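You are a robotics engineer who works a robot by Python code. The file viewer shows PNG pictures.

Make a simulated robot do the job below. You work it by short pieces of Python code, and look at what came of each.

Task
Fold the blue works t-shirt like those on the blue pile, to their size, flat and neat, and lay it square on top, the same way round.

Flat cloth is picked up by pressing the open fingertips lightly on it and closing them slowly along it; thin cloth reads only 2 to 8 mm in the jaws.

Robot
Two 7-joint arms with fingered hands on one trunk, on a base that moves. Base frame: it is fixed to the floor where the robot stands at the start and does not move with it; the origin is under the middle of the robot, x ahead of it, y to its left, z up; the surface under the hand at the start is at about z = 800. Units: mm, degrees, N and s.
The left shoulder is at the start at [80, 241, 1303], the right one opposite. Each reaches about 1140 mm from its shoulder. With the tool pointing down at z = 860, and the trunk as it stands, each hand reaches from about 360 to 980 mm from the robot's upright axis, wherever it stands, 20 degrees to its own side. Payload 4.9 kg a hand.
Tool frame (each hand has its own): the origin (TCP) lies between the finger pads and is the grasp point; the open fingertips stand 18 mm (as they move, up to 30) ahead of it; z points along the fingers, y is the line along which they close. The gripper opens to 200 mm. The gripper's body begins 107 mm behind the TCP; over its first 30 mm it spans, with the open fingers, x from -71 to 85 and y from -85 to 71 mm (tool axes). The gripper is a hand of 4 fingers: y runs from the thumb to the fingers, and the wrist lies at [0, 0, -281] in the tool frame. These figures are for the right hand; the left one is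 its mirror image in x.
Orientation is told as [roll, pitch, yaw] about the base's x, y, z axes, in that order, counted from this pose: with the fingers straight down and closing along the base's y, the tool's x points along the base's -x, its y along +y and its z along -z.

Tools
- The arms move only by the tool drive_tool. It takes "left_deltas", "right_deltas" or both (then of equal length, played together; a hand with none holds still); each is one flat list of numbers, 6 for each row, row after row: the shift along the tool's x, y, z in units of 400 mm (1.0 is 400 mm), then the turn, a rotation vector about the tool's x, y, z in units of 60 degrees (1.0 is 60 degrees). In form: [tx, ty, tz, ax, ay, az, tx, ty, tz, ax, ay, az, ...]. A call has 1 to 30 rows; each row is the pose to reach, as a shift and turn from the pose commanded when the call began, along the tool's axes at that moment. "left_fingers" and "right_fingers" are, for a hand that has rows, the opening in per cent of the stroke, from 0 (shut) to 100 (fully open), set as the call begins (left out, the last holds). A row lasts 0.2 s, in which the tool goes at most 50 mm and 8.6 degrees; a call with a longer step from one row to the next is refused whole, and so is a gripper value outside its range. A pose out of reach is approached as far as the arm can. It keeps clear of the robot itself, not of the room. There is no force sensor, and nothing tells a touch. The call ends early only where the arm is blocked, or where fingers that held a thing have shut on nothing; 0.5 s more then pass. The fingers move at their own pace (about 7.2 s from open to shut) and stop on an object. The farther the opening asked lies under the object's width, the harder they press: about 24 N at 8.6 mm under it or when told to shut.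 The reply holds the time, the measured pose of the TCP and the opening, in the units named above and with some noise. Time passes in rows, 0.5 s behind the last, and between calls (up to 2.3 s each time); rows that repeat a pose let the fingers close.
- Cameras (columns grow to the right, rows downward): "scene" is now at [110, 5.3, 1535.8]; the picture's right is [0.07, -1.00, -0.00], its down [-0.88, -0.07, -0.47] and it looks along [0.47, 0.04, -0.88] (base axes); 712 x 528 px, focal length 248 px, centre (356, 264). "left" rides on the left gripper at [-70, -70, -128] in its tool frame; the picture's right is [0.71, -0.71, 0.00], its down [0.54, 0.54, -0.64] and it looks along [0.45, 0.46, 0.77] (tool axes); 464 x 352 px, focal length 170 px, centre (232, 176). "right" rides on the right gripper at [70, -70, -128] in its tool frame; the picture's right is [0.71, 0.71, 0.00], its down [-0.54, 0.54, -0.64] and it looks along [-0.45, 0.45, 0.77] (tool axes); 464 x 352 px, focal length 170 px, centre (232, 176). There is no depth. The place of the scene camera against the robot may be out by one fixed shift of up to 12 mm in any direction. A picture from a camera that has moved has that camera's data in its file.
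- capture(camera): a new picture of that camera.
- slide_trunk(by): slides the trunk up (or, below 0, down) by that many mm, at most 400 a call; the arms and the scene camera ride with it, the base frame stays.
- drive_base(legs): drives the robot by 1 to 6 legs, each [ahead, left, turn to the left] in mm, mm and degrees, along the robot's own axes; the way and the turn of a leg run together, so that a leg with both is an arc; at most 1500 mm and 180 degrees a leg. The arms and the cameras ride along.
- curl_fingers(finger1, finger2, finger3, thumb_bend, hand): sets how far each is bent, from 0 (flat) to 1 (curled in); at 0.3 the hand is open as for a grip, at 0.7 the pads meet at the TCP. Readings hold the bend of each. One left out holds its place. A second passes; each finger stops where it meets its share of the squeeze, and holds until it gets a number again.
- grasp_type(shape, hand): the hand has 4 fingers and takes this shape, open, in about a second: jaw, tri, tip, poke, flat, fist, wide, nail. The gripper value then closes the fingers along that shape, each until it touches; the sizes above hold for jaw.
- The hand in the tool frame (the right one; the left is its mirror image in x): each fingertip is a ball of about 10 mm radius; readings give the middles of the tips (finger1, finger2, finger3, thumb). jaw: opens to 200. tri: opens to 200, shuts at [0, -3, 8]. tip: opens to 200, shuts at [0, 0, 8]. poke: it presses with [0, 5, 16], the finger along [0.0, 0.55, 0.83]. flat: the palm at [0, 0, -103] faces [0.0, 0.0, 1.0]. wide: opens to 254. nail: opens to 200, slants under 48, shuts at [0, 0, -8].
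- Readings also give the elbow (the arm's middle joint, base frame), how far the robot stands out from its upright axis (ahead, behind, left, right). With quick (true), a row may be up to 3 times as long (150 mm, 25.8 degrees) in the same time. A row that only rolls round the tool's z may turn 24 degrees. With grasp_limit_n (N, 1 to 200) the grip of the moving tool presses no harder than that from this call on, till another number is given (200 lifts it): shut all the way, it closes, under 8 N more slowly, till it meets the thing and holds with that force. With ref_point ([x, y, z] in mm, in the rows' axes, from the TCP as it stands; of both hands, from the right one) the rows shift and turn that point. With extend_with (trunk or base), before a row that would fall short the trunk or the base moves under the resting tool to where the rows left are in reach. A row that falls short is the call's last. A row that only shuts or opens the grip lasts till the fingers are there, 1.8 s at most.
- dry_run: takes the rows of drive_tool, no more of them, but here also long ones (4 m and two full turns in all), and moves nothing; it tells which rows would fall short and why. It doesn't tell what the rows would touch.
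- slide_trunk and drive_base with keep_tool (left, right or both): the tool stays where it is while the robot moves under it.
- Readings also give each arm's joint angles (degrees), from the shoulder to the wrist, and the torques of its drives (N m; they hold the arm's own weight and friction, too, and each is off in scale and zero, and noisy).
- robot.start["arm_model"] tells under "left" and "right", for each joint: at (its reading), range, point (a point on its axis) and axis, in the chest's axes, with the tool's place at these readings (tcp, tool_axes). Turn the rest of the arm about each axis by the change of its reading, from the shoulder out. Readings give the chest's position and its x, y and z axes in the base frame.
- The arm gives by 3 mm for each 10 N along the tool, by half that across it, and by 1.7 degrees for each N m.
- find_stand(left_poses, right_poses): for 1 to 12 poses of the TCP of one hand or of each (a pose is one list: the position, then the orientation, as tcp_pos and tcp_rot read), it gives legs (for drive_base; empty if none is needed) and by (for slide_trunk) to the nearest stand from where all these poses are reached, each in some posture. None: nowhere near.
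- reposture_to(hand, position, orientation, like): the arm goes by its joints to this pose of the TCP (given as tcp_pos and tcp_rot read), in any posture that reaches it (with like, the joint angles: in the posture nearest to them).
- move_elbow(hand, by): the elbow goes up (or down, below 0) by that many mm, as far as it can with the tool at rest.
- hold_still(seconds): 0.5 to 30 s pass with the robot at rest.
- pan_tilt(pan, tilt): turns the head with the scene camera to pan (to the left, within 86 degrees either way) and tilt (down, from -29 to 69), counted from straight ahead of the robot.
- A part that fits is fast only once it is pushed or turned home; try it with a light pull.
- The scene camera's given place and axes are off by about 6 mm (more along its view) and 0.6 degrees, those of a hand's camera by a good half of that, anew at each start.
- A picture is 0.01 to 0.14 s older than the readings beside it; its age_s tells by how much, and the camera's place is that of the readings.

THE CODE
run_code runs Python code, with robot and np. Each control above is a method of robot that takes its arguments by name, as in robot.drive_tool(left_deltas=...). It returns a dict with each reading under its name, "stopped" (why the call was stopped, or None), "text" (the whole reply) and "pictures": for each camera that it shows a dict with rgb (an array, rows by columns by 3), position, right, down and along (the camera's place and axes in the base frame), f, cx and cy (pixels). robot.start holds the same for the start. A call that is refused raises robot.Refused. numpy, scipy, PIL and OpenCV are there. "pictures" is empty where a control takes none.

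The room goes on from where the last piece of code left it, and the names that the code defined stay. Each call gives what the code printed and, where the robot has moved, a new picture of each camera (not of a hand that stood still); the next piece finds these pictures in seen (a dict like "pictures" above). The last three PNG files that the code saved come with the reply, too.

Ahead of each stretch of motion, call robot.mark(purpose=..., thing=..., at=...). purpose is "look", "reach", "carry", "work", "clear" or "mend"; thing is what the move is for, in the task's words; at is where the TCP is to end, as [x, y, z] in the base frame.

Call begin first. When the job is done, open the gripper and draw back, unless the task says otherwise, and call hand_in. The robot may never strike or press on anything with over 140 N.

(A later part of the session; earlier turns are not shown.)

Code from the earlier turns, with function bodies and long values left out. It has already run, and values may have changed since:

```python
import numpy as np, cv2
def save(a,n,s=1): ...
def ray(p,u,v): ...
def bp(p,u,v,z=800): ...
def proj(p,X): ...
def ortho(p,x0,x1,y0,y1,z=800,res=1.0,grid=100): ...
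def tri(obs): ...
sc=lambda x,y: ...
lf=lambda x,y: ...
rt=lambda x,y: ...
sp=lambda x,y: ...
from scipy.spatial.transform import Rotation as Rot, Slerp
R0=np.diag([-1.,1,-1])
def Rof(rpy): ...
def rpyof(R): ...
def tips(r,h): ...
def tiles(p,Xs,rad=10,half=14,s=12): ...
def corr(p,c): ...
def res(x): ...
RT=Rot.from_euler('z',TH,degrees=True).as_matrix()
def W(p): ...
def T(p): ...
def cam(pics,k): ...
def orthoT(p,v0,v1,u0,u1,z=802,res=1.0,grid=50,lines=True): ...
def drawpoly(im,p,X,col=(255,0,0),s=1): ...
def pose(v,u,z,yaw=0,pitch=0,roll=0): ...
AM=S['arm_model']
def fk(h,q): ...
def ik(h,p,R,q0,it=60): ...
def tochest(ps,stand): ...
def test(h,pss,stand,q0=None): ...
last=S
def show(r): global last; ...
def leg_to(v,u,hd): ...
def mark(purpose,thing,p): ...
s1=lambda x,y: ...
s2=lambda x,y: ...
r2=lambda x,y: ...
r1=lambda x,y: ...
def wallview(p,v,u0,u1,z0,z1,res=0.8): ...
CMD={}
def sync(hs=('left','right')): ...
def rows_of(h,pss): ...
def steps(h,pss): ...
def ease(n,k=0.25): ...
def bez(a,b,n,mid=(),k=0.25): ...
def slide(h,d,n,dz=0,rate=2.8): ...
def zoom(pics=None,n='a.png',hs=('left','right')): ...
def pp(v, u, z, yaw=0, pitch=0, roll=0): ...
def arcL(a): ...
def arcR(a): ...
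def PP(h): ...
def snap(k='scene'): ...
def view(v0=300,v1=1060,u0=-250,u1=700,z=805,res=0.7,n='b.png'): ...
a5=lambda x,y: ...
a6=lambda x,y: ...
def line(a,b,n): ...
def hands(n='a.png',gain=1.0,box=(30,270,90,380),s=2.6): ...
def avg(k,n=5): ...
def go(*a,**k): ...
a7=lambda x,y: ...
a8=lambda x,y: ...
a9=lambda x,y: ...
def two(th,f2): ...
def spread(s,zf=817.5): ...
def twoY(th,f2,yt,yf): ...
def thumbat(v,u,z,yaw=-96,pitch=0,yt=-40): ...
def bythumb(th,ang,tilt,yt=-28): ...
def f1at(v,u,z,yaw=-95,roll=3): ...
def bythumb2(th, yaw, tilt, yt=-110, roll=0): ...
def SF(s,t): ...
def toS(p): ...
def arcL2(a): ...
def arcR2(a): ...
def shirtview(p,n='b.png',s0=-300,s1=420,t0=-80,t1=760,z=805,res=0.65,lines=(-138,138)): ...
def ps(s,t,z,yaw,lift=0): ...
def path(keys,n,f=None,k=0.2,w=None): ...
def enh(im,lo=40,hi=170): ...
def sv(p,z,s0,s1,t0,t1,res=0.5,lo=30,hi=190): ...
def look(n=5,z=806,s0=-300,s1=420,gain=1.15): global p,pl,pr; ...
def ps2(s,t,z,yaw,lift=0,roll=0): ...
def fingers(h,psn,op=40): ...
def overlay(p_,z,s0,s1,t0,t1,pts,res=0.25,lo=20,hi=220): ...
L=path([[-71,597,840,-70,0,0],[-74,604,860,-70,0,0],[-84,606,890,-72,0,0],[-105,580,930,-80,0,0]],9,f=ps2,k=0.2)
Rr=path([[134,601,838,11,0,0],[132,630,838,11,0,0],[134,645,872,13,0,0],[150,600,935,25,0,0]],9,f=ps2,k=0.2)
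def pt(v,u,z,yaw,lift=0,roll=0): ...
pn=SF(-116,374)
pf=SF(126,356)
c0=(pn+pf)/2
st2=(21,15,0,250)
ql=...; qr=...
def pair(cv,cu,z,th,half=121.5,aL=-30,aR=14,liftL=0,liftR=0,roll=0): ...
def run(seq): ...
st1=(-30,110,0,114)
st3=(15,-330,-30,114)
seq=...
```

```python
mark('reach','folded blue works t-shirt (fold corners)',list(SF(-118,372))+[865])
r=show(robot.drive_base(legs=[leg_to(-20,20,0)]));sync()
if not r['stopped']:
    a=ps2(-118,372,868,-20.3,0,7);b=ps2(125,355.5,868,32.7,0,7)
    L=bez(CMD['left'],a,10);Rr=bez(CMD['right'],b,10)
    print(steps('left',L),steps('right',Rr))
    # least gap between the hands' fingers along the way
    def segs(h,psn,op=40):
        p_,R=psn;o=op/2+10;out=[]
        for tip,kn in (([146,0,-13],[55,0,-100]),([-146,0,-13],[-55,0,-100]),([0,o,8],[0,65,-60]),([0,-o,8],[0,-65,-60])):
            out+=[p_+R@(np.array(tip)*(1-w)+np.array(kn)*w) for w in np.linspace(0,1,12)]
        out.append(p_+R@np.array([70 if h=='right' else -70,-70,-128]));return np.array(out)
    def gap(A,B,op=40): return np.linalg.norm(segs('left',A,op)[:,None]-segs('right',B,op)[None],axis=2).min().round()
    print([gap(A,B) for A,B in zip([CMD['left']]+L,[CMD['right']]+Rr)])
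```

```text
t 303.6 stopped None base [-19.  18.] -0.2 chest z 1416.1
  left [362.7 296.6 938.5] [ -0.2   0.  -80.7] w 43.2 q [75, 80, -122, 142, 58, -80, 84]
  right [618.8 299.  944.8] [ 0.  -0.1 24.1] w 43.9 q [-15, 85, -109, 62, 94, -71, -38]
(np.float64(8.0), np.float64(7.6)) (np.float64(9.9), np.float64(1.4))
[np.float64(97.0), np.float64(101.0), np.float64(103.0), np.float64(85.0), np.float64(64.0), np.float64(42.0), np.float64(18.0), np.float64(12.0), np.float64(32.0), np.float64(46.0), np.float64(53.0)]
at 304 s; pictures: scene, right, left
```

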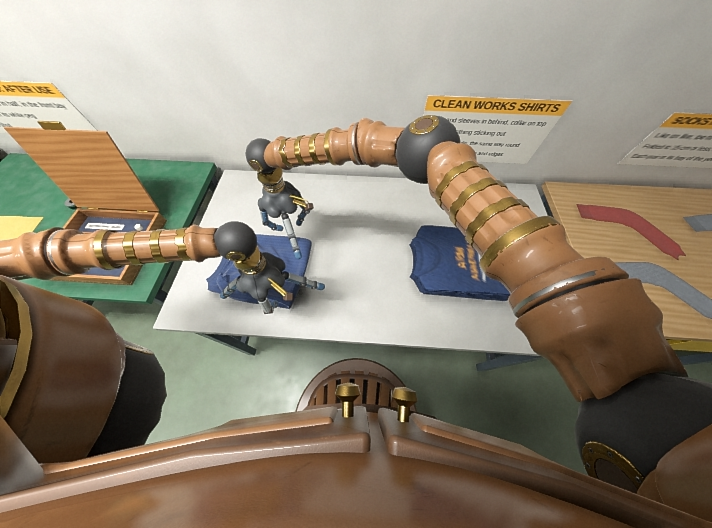

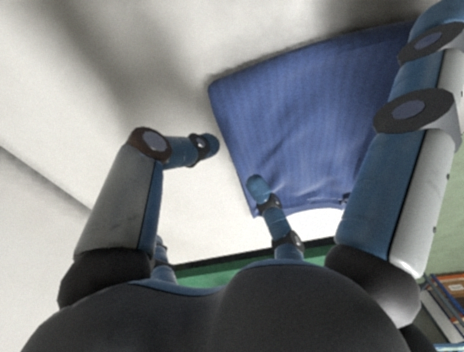

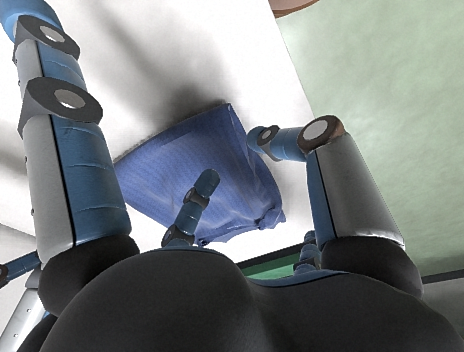

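```python
pl0=avg('left',5);pr0=avg('right',5)
a=ps2(-118,372,868,-20.3,0,7);b=ps2(125,355.5,868,32.7,0,7)
L=path([list(toS(PP('left')))+[PP('left')[2],-80.7,0,0],[-122,378,885,-60,0,3],[-120,374,870,-38,0,6],[-118,372,868,-20.3,0,7]],10,f=ps2,k=0.15)+[a]*4
m=ps2(140,350,938,34,0,4)
Rr=bez(CMD['right'],m,8)+bez(m,b,6)
print(steps('left',L),steps('right',Rr),[gap(A,B) for A,B in zip(L,Rr)])
save(np.hstack([sv(q_,815,-180,190,300,720,0.45,20,230) for q_ in (pl0,pr0)]),'a.png')
```

```text
(np.float64(18.5), np.float64(7.8)) (np.float64(14.7), np.float64(1.7)) [np.float64(101.0), np.float64(93.0), np.float64(79.0), np.float64(70.0), np.float64(65.0), np.float64(67.0), np.float64(74.0), np.float64(80.0), np.float64(82.0), np.float64(76.0), np.float64(69.0), np.float64(62.0), np.float64(55.0), np.float64(53.0)]
at 304 s; pictures: a.png
```

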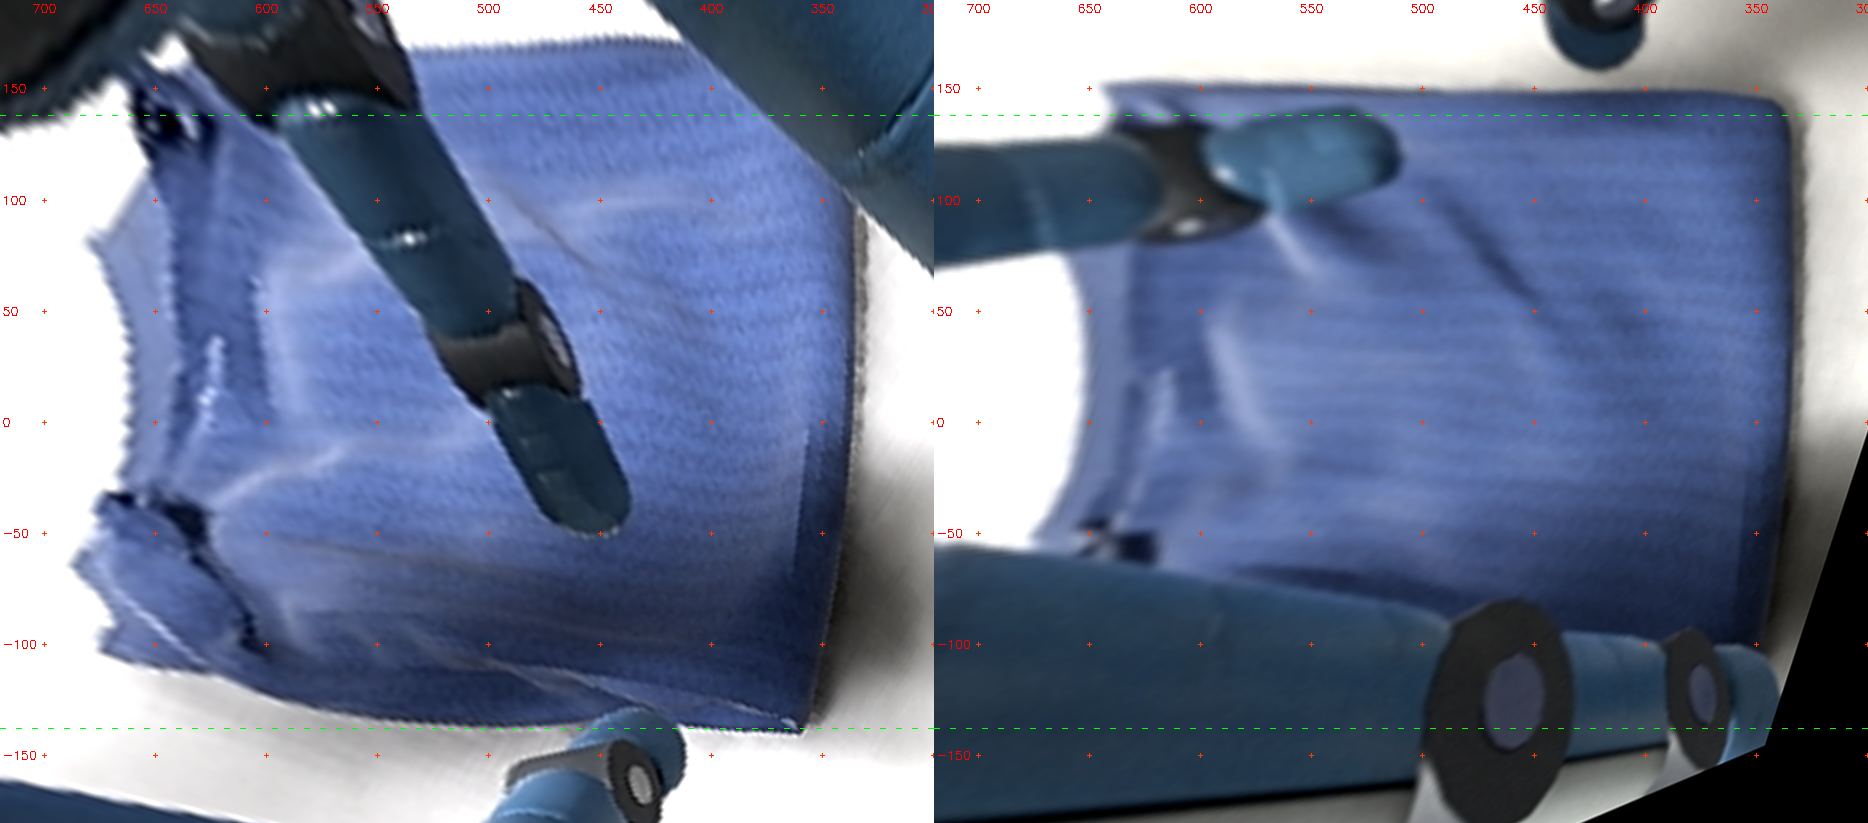

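```python
r=go(L,Rr,lf=34,rf=38)
pl=avg('left',4);pr=avg('right',4)
fl=fingers('left',ps2(-118,372,816,-20.3,0,7),34);fr=fingers('right',ps2(125,355.5,816,32.7,0,7),38);print(fl,fr)
save(np.hstack([overlay(pl,814,-180,-20,290,450,[f[:2] for f in fl[1:4:2]]),overlay(pr,814,30,190,290,450,[f[:2] for f in fr[1:4:2]],lo=10,hi=200)]),'a.png')
save(np.clip(np.hstack([pl['rgb'],pr['rgb']])*1.2,0,255),'b.png',2)
```

```text
t 306.8 stopped None base [-19.  18.] -0.2 chest z 1417.0
  left [376.  291.2 875.9] [  7.    0.2 -20.5] w 34.1 q [80, 59, -124, 137, 40, -98, 134]
  right [618.6 261.7 875.7] [ 6.8 -0.1 32.7] w 37.5 q [-8, 78, -108, 64, 92, -64, -51]
   left err [ 0.3  1.3 -0. ] tips [0.3, 25.5, 7.7] [0.5, -27.0, 7.6] tau [-1.49, 17.77, 10.5, 11.78, -0.22, -0.31, -0.4]
   right err [ 0.2  1.2 -0.2] tips [-0.3, 27.8, 8.5] [0.2, -29.4, 8.0] tau [0.81, 36.06, 13.53, -0.55, 0.1, 0.27, 0.06]
[[-258.0, 413.0, 837.0], [-110.0, 398.0, 819.0], [21.0, 326.0, 837.0], [-126.0, 346.0, 813.0], [-77.0, 269.0, 942.0]] [[8.0, 268.0, 837.0], [108.0, 379.0, 820.0], [245.0, 439.0, 837.0], [142.0, 332.0, 812.0], [119.0, 245.0, 942.0]]
at 307 s; pictures: scene, right, left, a.png, b.png
```

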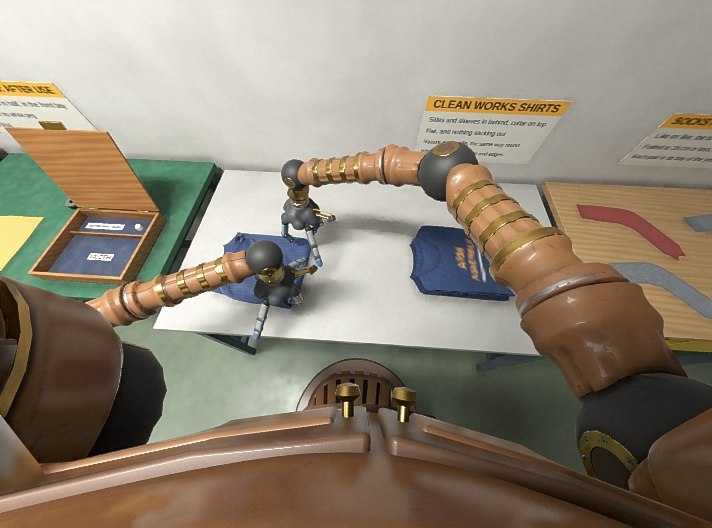

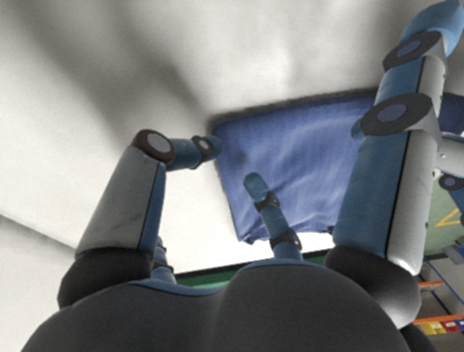

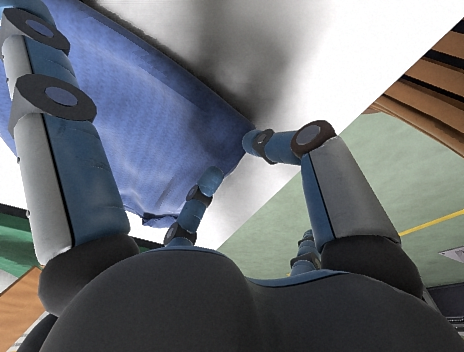

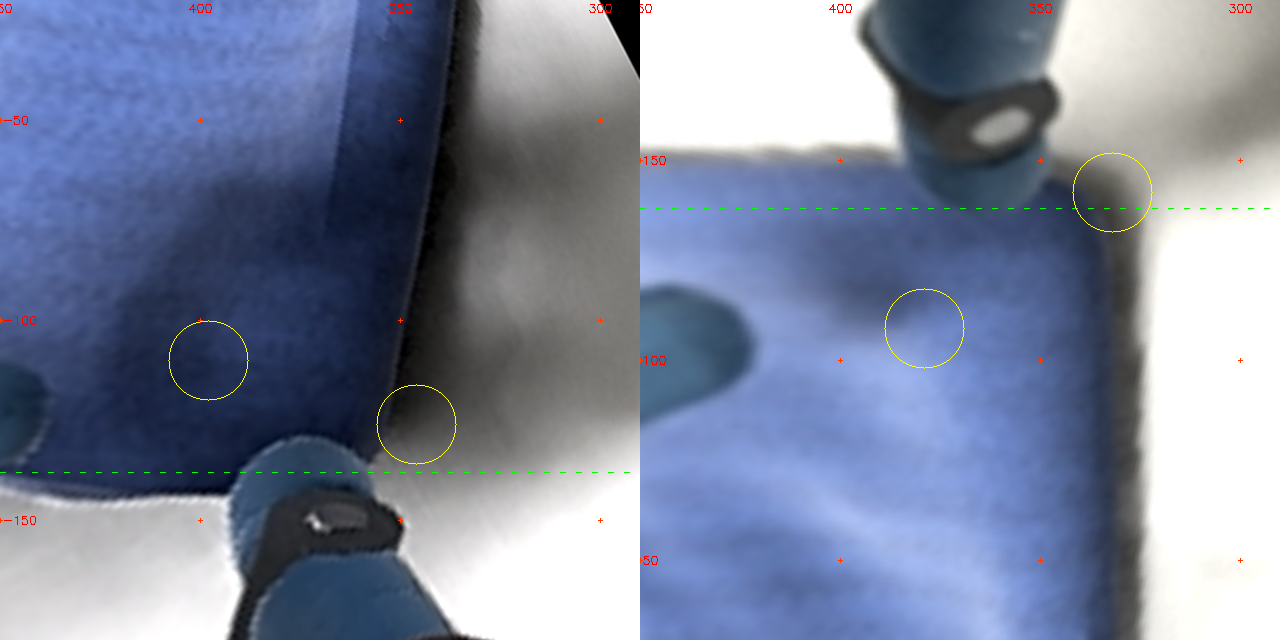

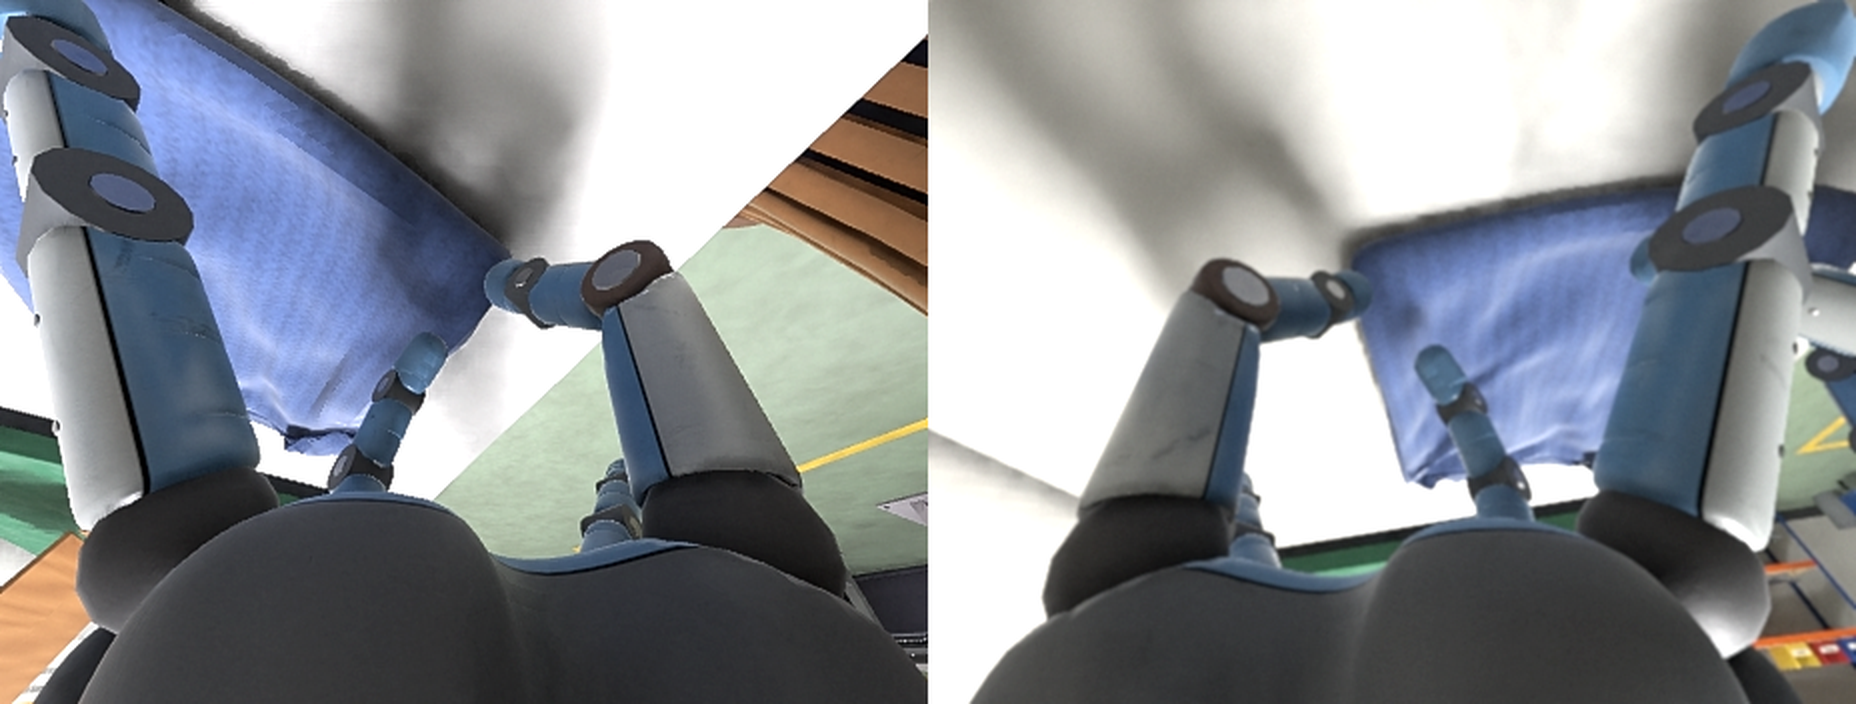

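```python
a=ps2(-118,370,815.6,-20.3,0,7);b=ps2(125.5,354,815.8,32.7,0,7)
r=go(bez(CMD['left'],a,6),bez(CMD['right'],b,6))
hands('c.png',1.3,(0,280,60,400),2.4)
r=go([a]*7,[b]*7,lf=0,rf=0,grasp_limit_n=8)
hands('b.png',1.3,(0,280,60,400),2.4)
if not r['stopped']:
    mark('carry','folded blue works t-shirt',[696,-488,885])
    L=path([[-118,370,817,-20.3,0,7],[-117,376,840,-20.3,0,4],[-112,395,895,-20.3,0,0]],6,f=ps2)
    Rr=path([[125.5,354,817,32.7,0,7],[126.5,360,840,32.7,0,4],[131.5,379,895,32.7,0,0]],6,f=ps2)
    r=go(L,Rr)
    hands('a.png',1.3,(0,280,60,400),2.4)
```

```text
t 308.5 stopped None base [-19.  18.] -0.2 chest z 1416.0
  left [375.4 289.  824.4] [  7.1   0.1 -20.6] w 34.6 q [81, 57, -129, 131, 35, -93, 133]
  right [619.  260.1 824.2] [ 6.8 -0.2 32.6] w 37.7 q [-10, 74, -110, 58, 92, -61, -54]
   left err [-0.2  1.1  0.9] tips [0.3, 25.5, 7.7] [0.5, -27.0, 7.6] tau [-2.32, 16.15, 8.64, 11.81, 0.07, 0.06, -0.3]
   right err [0.2 1.2 0.5] tips [-0.3, 27.8, 8.5] [0.2, -29.4, 8.0] tau [0.2, 34.56, 12.69, -0.68, 0.05, 0.15, -0.03]
t 312.3 stopped None base [-19.  18.] -0.2 chest z 1415.8
  left [375.6 288.8 824.4] [  7.1   0.1 -20.6] w 9.2 q [81, 57, -129, 131, 35, -93, 133]
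  right [618.2 260.4 824.7] [ 7.  -0.1 32.8] w 3.3 q [-10, 74, -110, 58, 92, -61, -54]
   left err [-0.   1.   0.9] tips [0.1, 21.4, 6.1] [0.2, -2.0, 5.7] tau [-0.81, 15.88, 9.54, 12.25, 0.22, -0.12, -0.44]
   right err [-0.6  1.4  1. ] tips [0.1, 18.7, 8.7] [0.6, -3.9, 6.3] tau [1.63, 33.76, 11.39, -1.26, -0.16, 0.04, -0.11]
t 314.0 stopped None base [-19.  18.] -0.2 chest z 1416.6
  left [383.4 314.3 903.4] [ -0.1  -0.2 -20.4] w 8.8 q [86, 62, -118, 137, 51, -93, 127]
  right [625.7 285.3 902.6] [ 0.1  0.  32.7] w 3.1 q [-14, 81, -110, 59, 92, -68, -48]
   left err [0.1 0.9 0.4] tips [0.1, 21.4, 6.1] [0.1, -2.1, 7.2] tau [-1.21, 18.36, 11.58, 11.51, 0.12, -0.3, -0.41]
   right err [ 0.1  0.8 -0.4] tips [0.5, 18.1, 8.6] [0.6, -3.9, 6.3] tau [0.0, 36.46, 13.36, -3.14, -0.12, 0.02, -0.11]
at 314 s; pictures: scene, right, left, c.png, b.png, a.png
```

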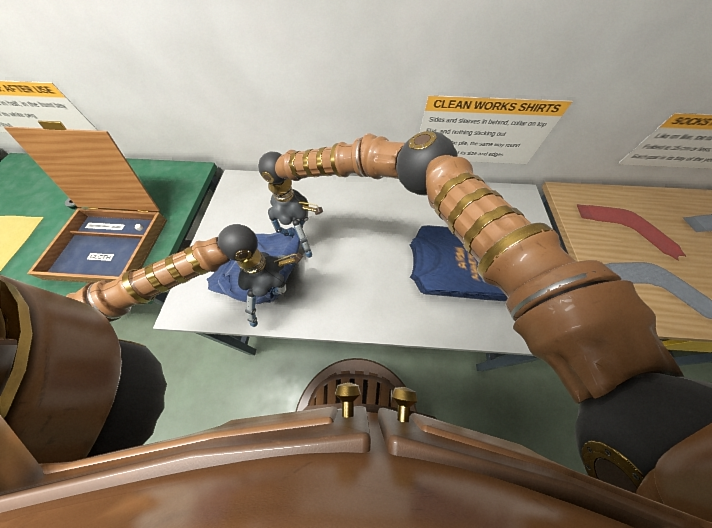

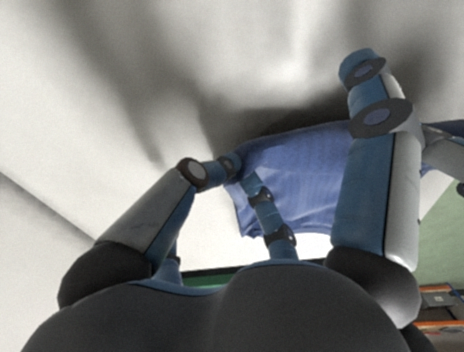

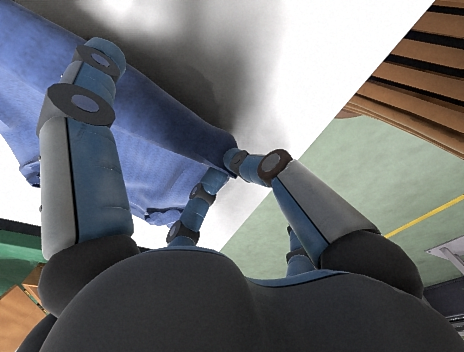

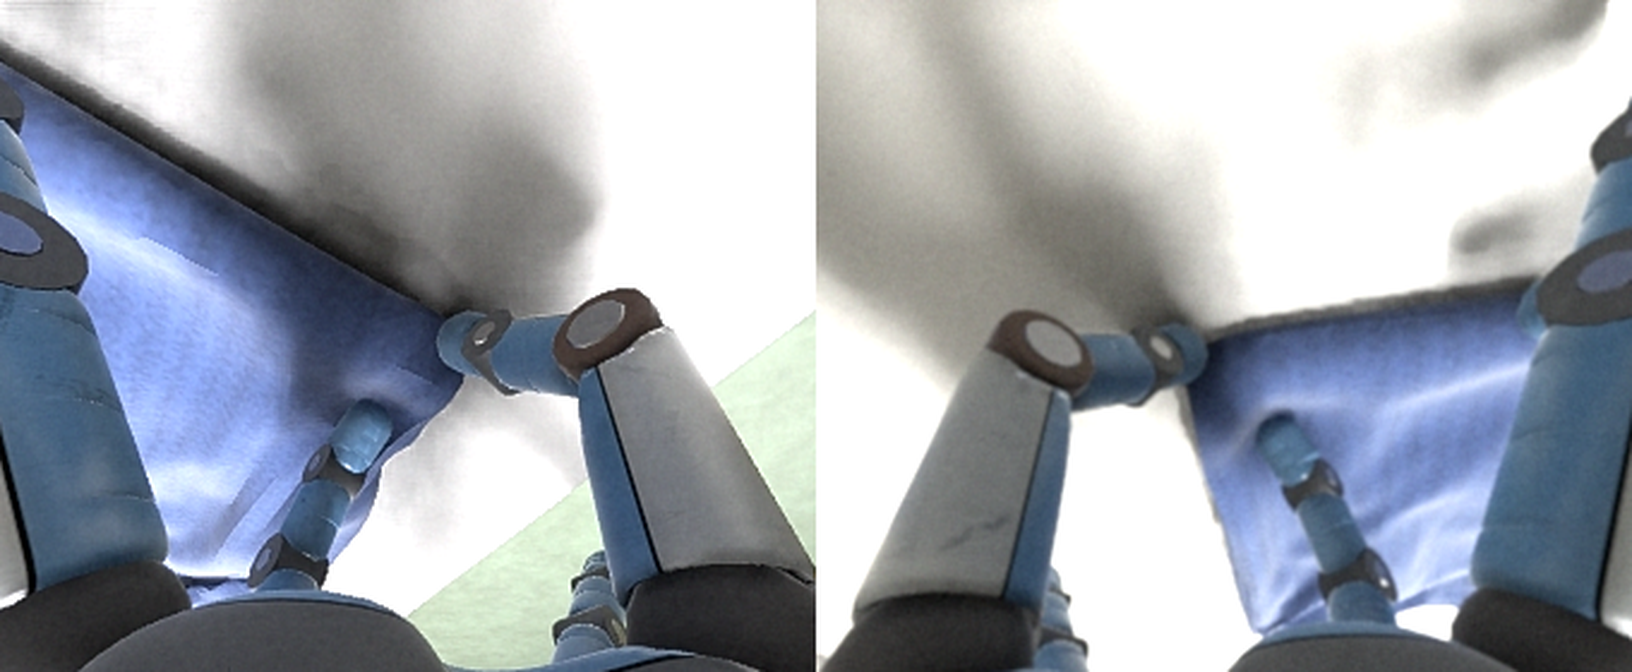

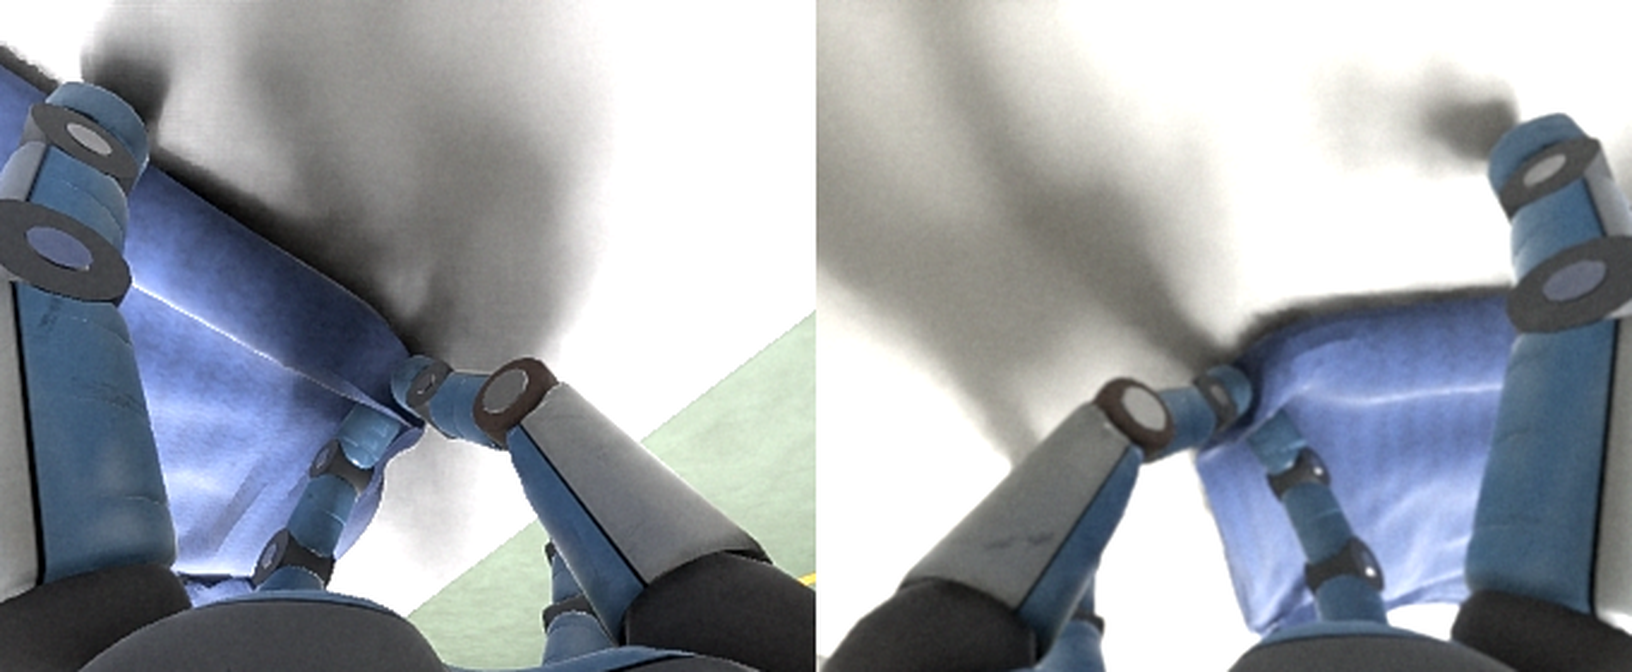

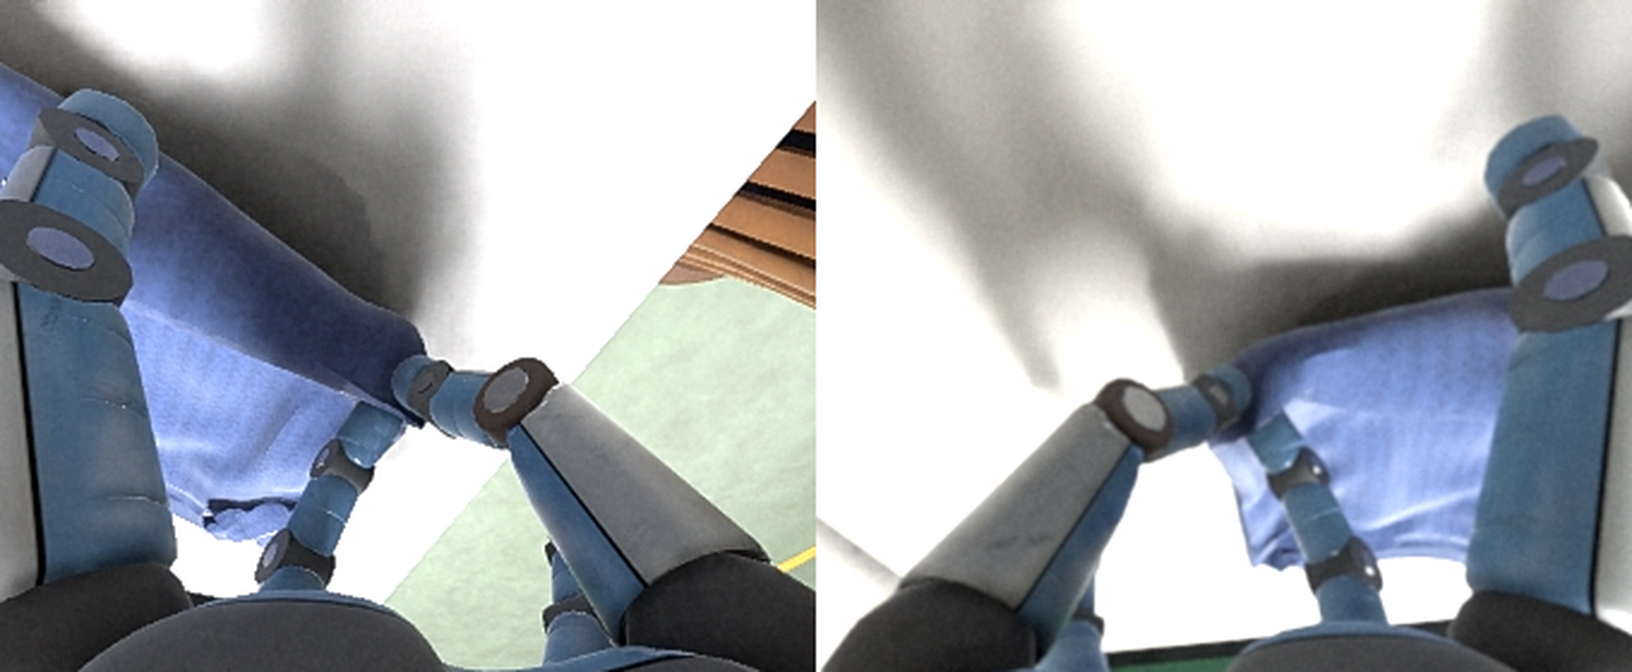

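```python
pL,pR=PP('left'),PP('right');cc=(pL+pR)/2;dd=(pR-pL)[:2];HALF=np.linalg.norm(dd)/2;th0=np.degrees(np.arctan2(dd[1],dd[0]));AL=-20.3-th0;AR=32.7-th0
print(cc,HALF,th0,AL,AR)
def pair(cv,cu,z,th,roll=0,half=None,dth=0):
    half=half or HALF;Rz=Rot.from_euler('z',th,degrees=True).as_matrix();d=Rz[:,0];c=np.array([cv,cu,z]);out=[]
    for sg,al in ((-1,AL),(1,AR)):
        R=RT@Rz@Rot.from_euler('x',roll,degrees=True).as_matrix()@Rot.from_euler('z',al,degrees=True).as_matrix()@R0
        out.append((W(c+sg*half*d)-R@[0,0,8],R))
    return out
def ppath(keys,n,k=0.2,w=None):
    PPs=path(keys,n,f=pair,k=k,w=w);return [x[0] for x in PPs],[x[1] for x in PPs]
L,Rr=ppath([[cc[0],cc[1],895,th0,0],[515,350,1010,-9,0],[525,385,1110,-16,0],[520,400,1165,-26,0],[510,405,1205,-40,0]],18,k=0.25,w=[0,.27,.56,.78,1])
go(L,Rr,dry=True)
st=(-19,18,0,114);test('left',L[::4]+L[-1:],st,last['left_joint angles']);test('right',Rr[::4]+Rr[-1:],st,last['right_joint angles'])
```

```text
[504.46216884 298.92242584 895.        ] 122.01255058394605 -6.829410757024347 -13.470589242975652 39.52941075702435
[(np.float64(31.9), np.float64(3.9)), (np.float64(30.6), np.float64(3.9))]
every row is in reach
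left fingertips at the last pose, as now bent (base frame): [[597.0, 179.0, 1207.0], [589.0, 296.0, 1206.0], [540.0, 402.0, 1206.0], [566.0, 290.0, 1206.0]]
right fingertips at the last pose, as now bent (base frame): [[575.0, 119.0, 1206.0], [689.0, 91.0, 1205.0], [789.0, 30.0, 1206.0], [680.0, 71.0, 1206.0]]
l [384. 317. 910.] [  86.   63. -118.  136.   52.  -93.  126.] 0.1 0.0 elbow [ 142.  626. -221.]
l [392. 360. 999.] [  88.   69. -105.  140.   65.  -97.  122.] 0.2 0.0 elbow [ 132.  653. -169.]
l [ 406.  409. 1100.] [  89.   77.  -90.  139.   81. -100.  112.] 0.0 0.0 elbow [ 124.  676. -101.]
l [ 410.  453. 1173.] [  91.   83.  -81.  136.   92. -102.   95.] 0.2 0.0 elbow [104. 686. -50.]
l [ 416.  482. 1211.] [  92.   85.  -76.  132.   96. -104.   78.] 0.1 0.0 elbow [ 96. 689. -29.]
l [ 417.  483. 1213.] [  92.   85.  -76.  132.   96. -104.   76.] 0.0 0.0 elbow [ 96. 689. -28.]
r [626. 288. 910.] [ -15.   81. -109.   57.   93.  -69.  -49.] 0.2 0.0 elbow [489. -89. -81.]
r [634. 325. 999.] [ -18.   86. -106.   54.   97.  -75.  -49.] 0.2 0.0 elbow [484. -62. -37.]
r [ 643.  350. 1100.] [ -22.   92. -103.   49.  100.  -82.  -46.] 0.0 0.0 elbow [475. -39.  12.]
r [ 630.  347. 1173.] [ -20.   98. -101.   53.  103.  -86.  -31.] 0.1 0.0 elbow [478. -52.  55.]
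r [ 606.  328. 1211.] [ -16.  102. -100.   62.  105.  -87.  -14.] 0.1 0.0 elbow [486. -82.  86.]
r [ 603.  327. 1213.] [ -15.  102. -100.   63.  105.  -87.  -12.] 0.0 0.0 elbow [486. -85.  88.]
at 314 s; pictures: scene
```

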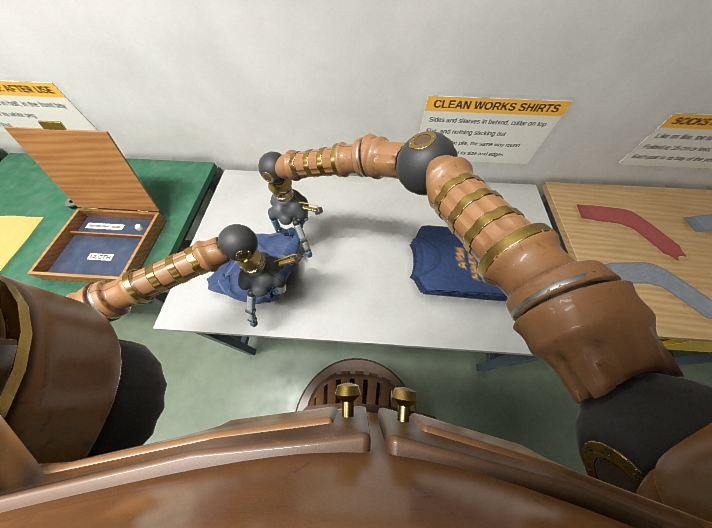

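```python
L,Rr=ppath([[cc[0],cc[1],895,th0,0],[515,350,1010,-8,0],[525,385,1105,-12,0],[522,398,1160,-20,0],[512,405,1205,-36,0]],22,k=0.25,w=[0,.25,.53,.77,1])
r=go(L,Rr)
p=avg('scene',5);save(enh(p['rgb'],10,200)[100:400,60:420],'b.png',3.5)
hands('a.png',1.3,(0,352,0,464),2)
```

```text
t 319.5 stopped None base [-19.  18.] -0.2 chest z 1415.8
  left [ 412.1  477.6 1212.8] [ -0.1   0.  -49. ] w 8.7 q [94, 91, -78, 134, 99, -98, 82]
  right [ 609.9  334.2 1212.3] [-0.3  0.2  3.7] w 3.1 q [-16, 102, -100, 62, 105, -88, -17]
   left err [-1.2  0.9 -0.2] tips [2.3, 19.9, 7.0] [0.1, -2.1, 7.2] tau [-0.5, 24.43, 15.11, 1.9, 0.17, -0.32, -0.33]
   right err [-0.8  0.9 -0.7] tips [1.3, 17.6, 8.1] [0.6, -3.9, 6.3] tau [0.9, 38.23, 14.4, -5.1, -0.03, 0.12, -0.12]
at 322 s; pictures: scene, right, left, b.png, a.png
```

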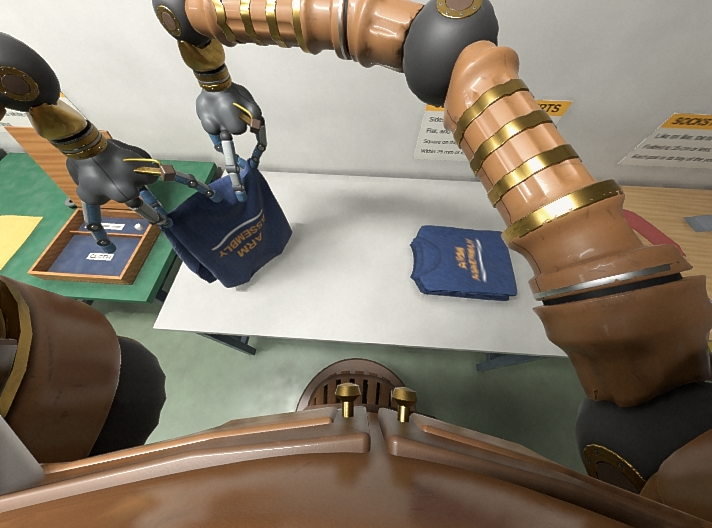

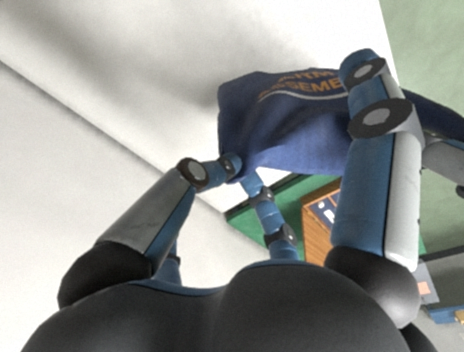

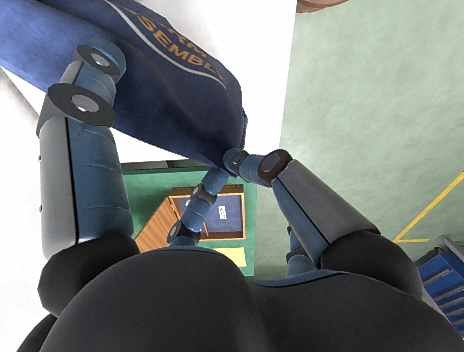

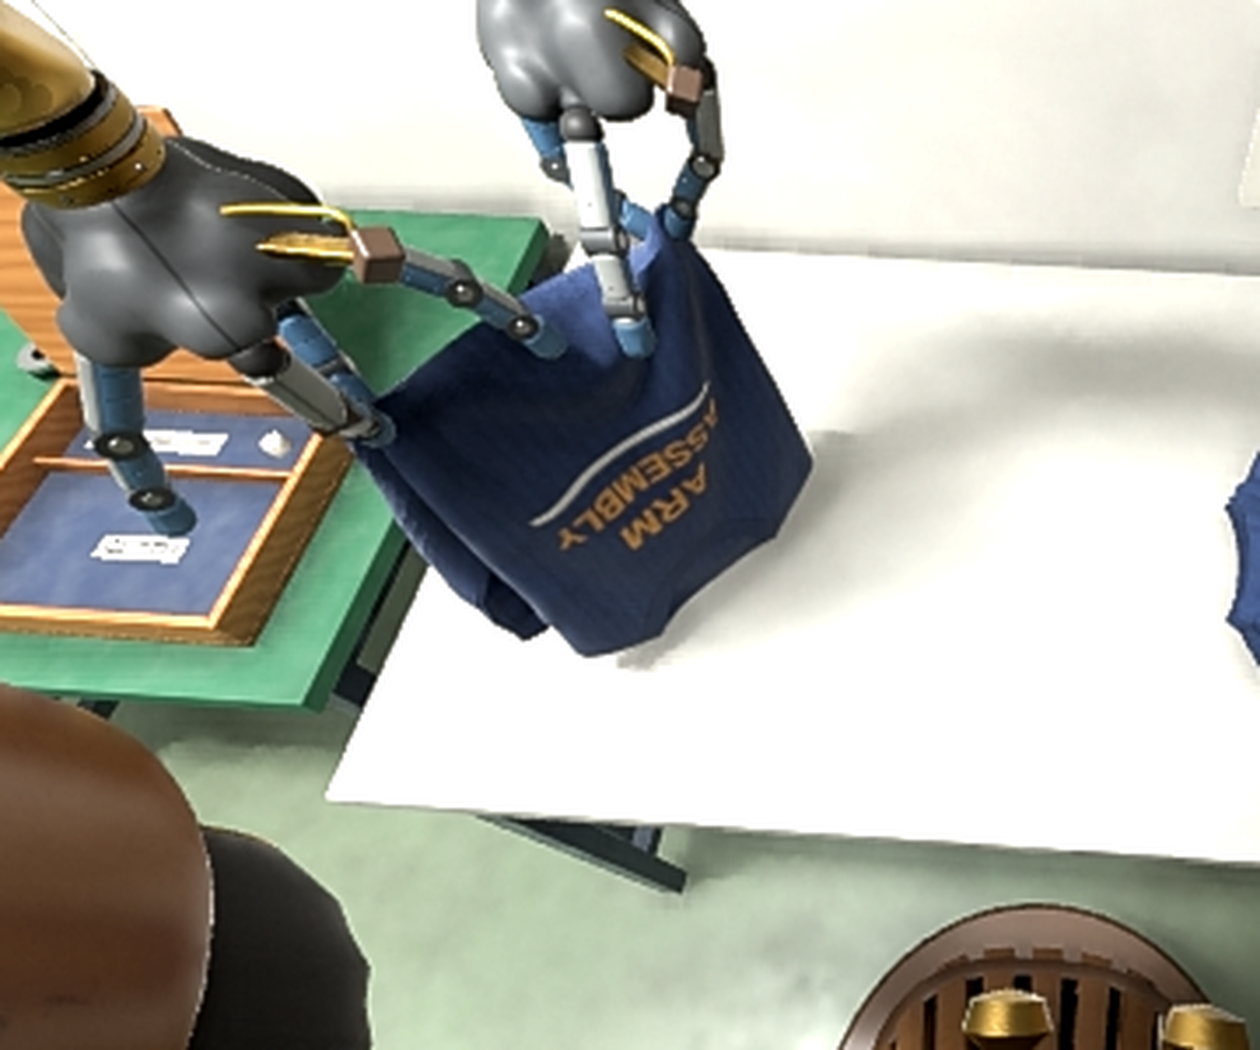

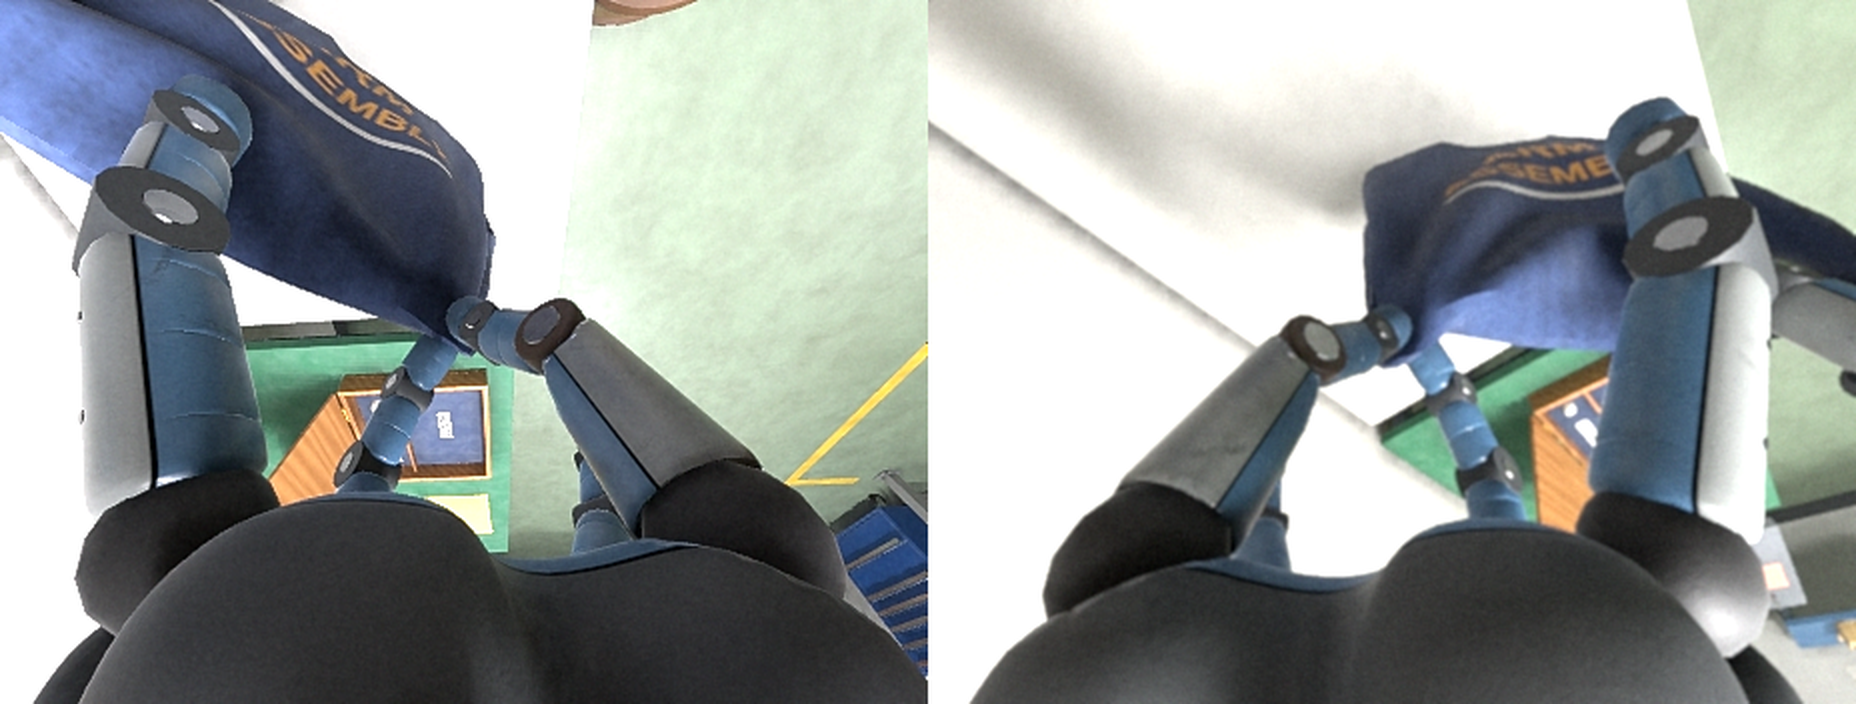

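```python
L,Rr=ppath([[512,405,1205,-36,0],[470,418,1222,-90,0],[425,432,1230,-143,0]],22,k=0.25)
print(steps('left',L),steps('right',Rr))
test('left',L[::5]+L[-1:],st,last['left_joint angles']);test('right',Rr[::5]+Rr[-1:],st,last['right_joint angles'])
txt=robot.dry_run(left_deltas=rows_of('left',L),right_deltas=rows_of('right',Rr))['text'];print(txt[:300])
if txt.startswith('every row'):
    r=go(L,Rr)
    p=avg('scene',5);save(enh(p['rgb'],5,170)[100:420,40:400],'b.png',3.5)
    hands('a.png',1.3,(0,352,0,464),2)
```

```text
(np.float64(10.9), np.float64(6.2)) (np.float64(18.2), np.float64(6.2))
l [ 414.  479. 1213.] [ 93.  90. -79. 133.  98. -98.  79.] 0.3 0.0 elbow [ 87. 690.  11.]
l [ 432.  515. 1222.] [  94.   89.  -77.  127.   97. -101.   51.] 0.0 0.0 elbow [ 87. 690.   4.]
l [ 470.  540. 1230.] [  90.   89.  -77.  120.   96. -102.   17.] 0.1 0.0 elbow [115. 688.   1.]
l [ 506.  531. 1235.] [  85.   89.  -76.  115.   95. -103.  -13.] 0.0 0.0 elbow [154. 683.   0.]
l [ 522.  507. 1238.] [  81.   89.  -76.  115.   95. -104.  -31.] 0.1 0.0 elbow [180. 678.  -1.]
l [ 522.  505. 1238.] [  81.   88.  -76.  115.   95. -104.  -32.] 0.0 0.0 elbow [181. 677.  -1.]
r [ 608.  332. 1213.] [ -16.  102. -100.   61.  105.  -87.  -16.] 0.1 0.0 elbow [483. -78.  87.]
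r [ 557.  306. 1222.] [ -11.  105. -100.   76.  108.  -84.   14.] 0.0 0.0 elbow [ 491. -119.  114.]
r [ 470.  296. 1230.] [  -9.  110. -101.   90.  111.  -80.   56.] 0.0 0.0 elbow [ 483. -133.  152.]
r [ 383.  321. 1235.] [ -15.  115. -103.   96.  115.  -76.   95.] 0.0 0.0 elbow [459. -99. 184.]
r [ 330.  356. 1238.] [ -22.  117. -106.   94.  118.  -74.  120.] 0.0 0.0 elbow [432. -55. 198.]
r [ 328.  359. 1238.] [ -22.  118. -106.   94.  118.  -74.  122.] 0.0 0.0 elbow [430. -53. 199.]
every row is in reach
left fingertips at the last pose, as now bent (base frame): [[560.0, 268.0, 1232.0], [677.0, 251.0, 1231.0], [790.0, 274.0, 1231.0], [675.0, 273.0, 1231.0]]
right fingertips at the last pose, as now bent (base frame): [[506.0, 303.0, 1231.0], [454.0, 199.0, 1229.0], [371.0, 115
t 330.2 stopped None base [-19.  18.] -0.2 chest z 1415.6
  left [ 521.7  506.4 1238.1] [ 1.000e-01 -2.000e-01 -1.566e+02] w 7.5 q [83, 94, -79, 116, 99, -98, -32]
  right [ 326.8  359.5 1237.8] [   0.2   -0.  -103.2] w 3.1 q [-20, 110, -96, 95, 109, -82, 126]
   left err [-0.8  1.   0.1] tips [3.1, 19.3, 6.2] [0.1, -2.1, 7.2] tau [-0.71, 27.69, 17.41, 2.66, -0.16, -0.27, -0.39]
   right err [-0.8  0.9 -0.2] tips [2.6, 18.1, 7.8] [-0.4, -2.8, 6.4] tau [0.52, 28.88, 16.55, -5.56, 0.03, 0.06, 0.04]
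at 333 s; pictures: scene, right, left, b.png, a.png
```

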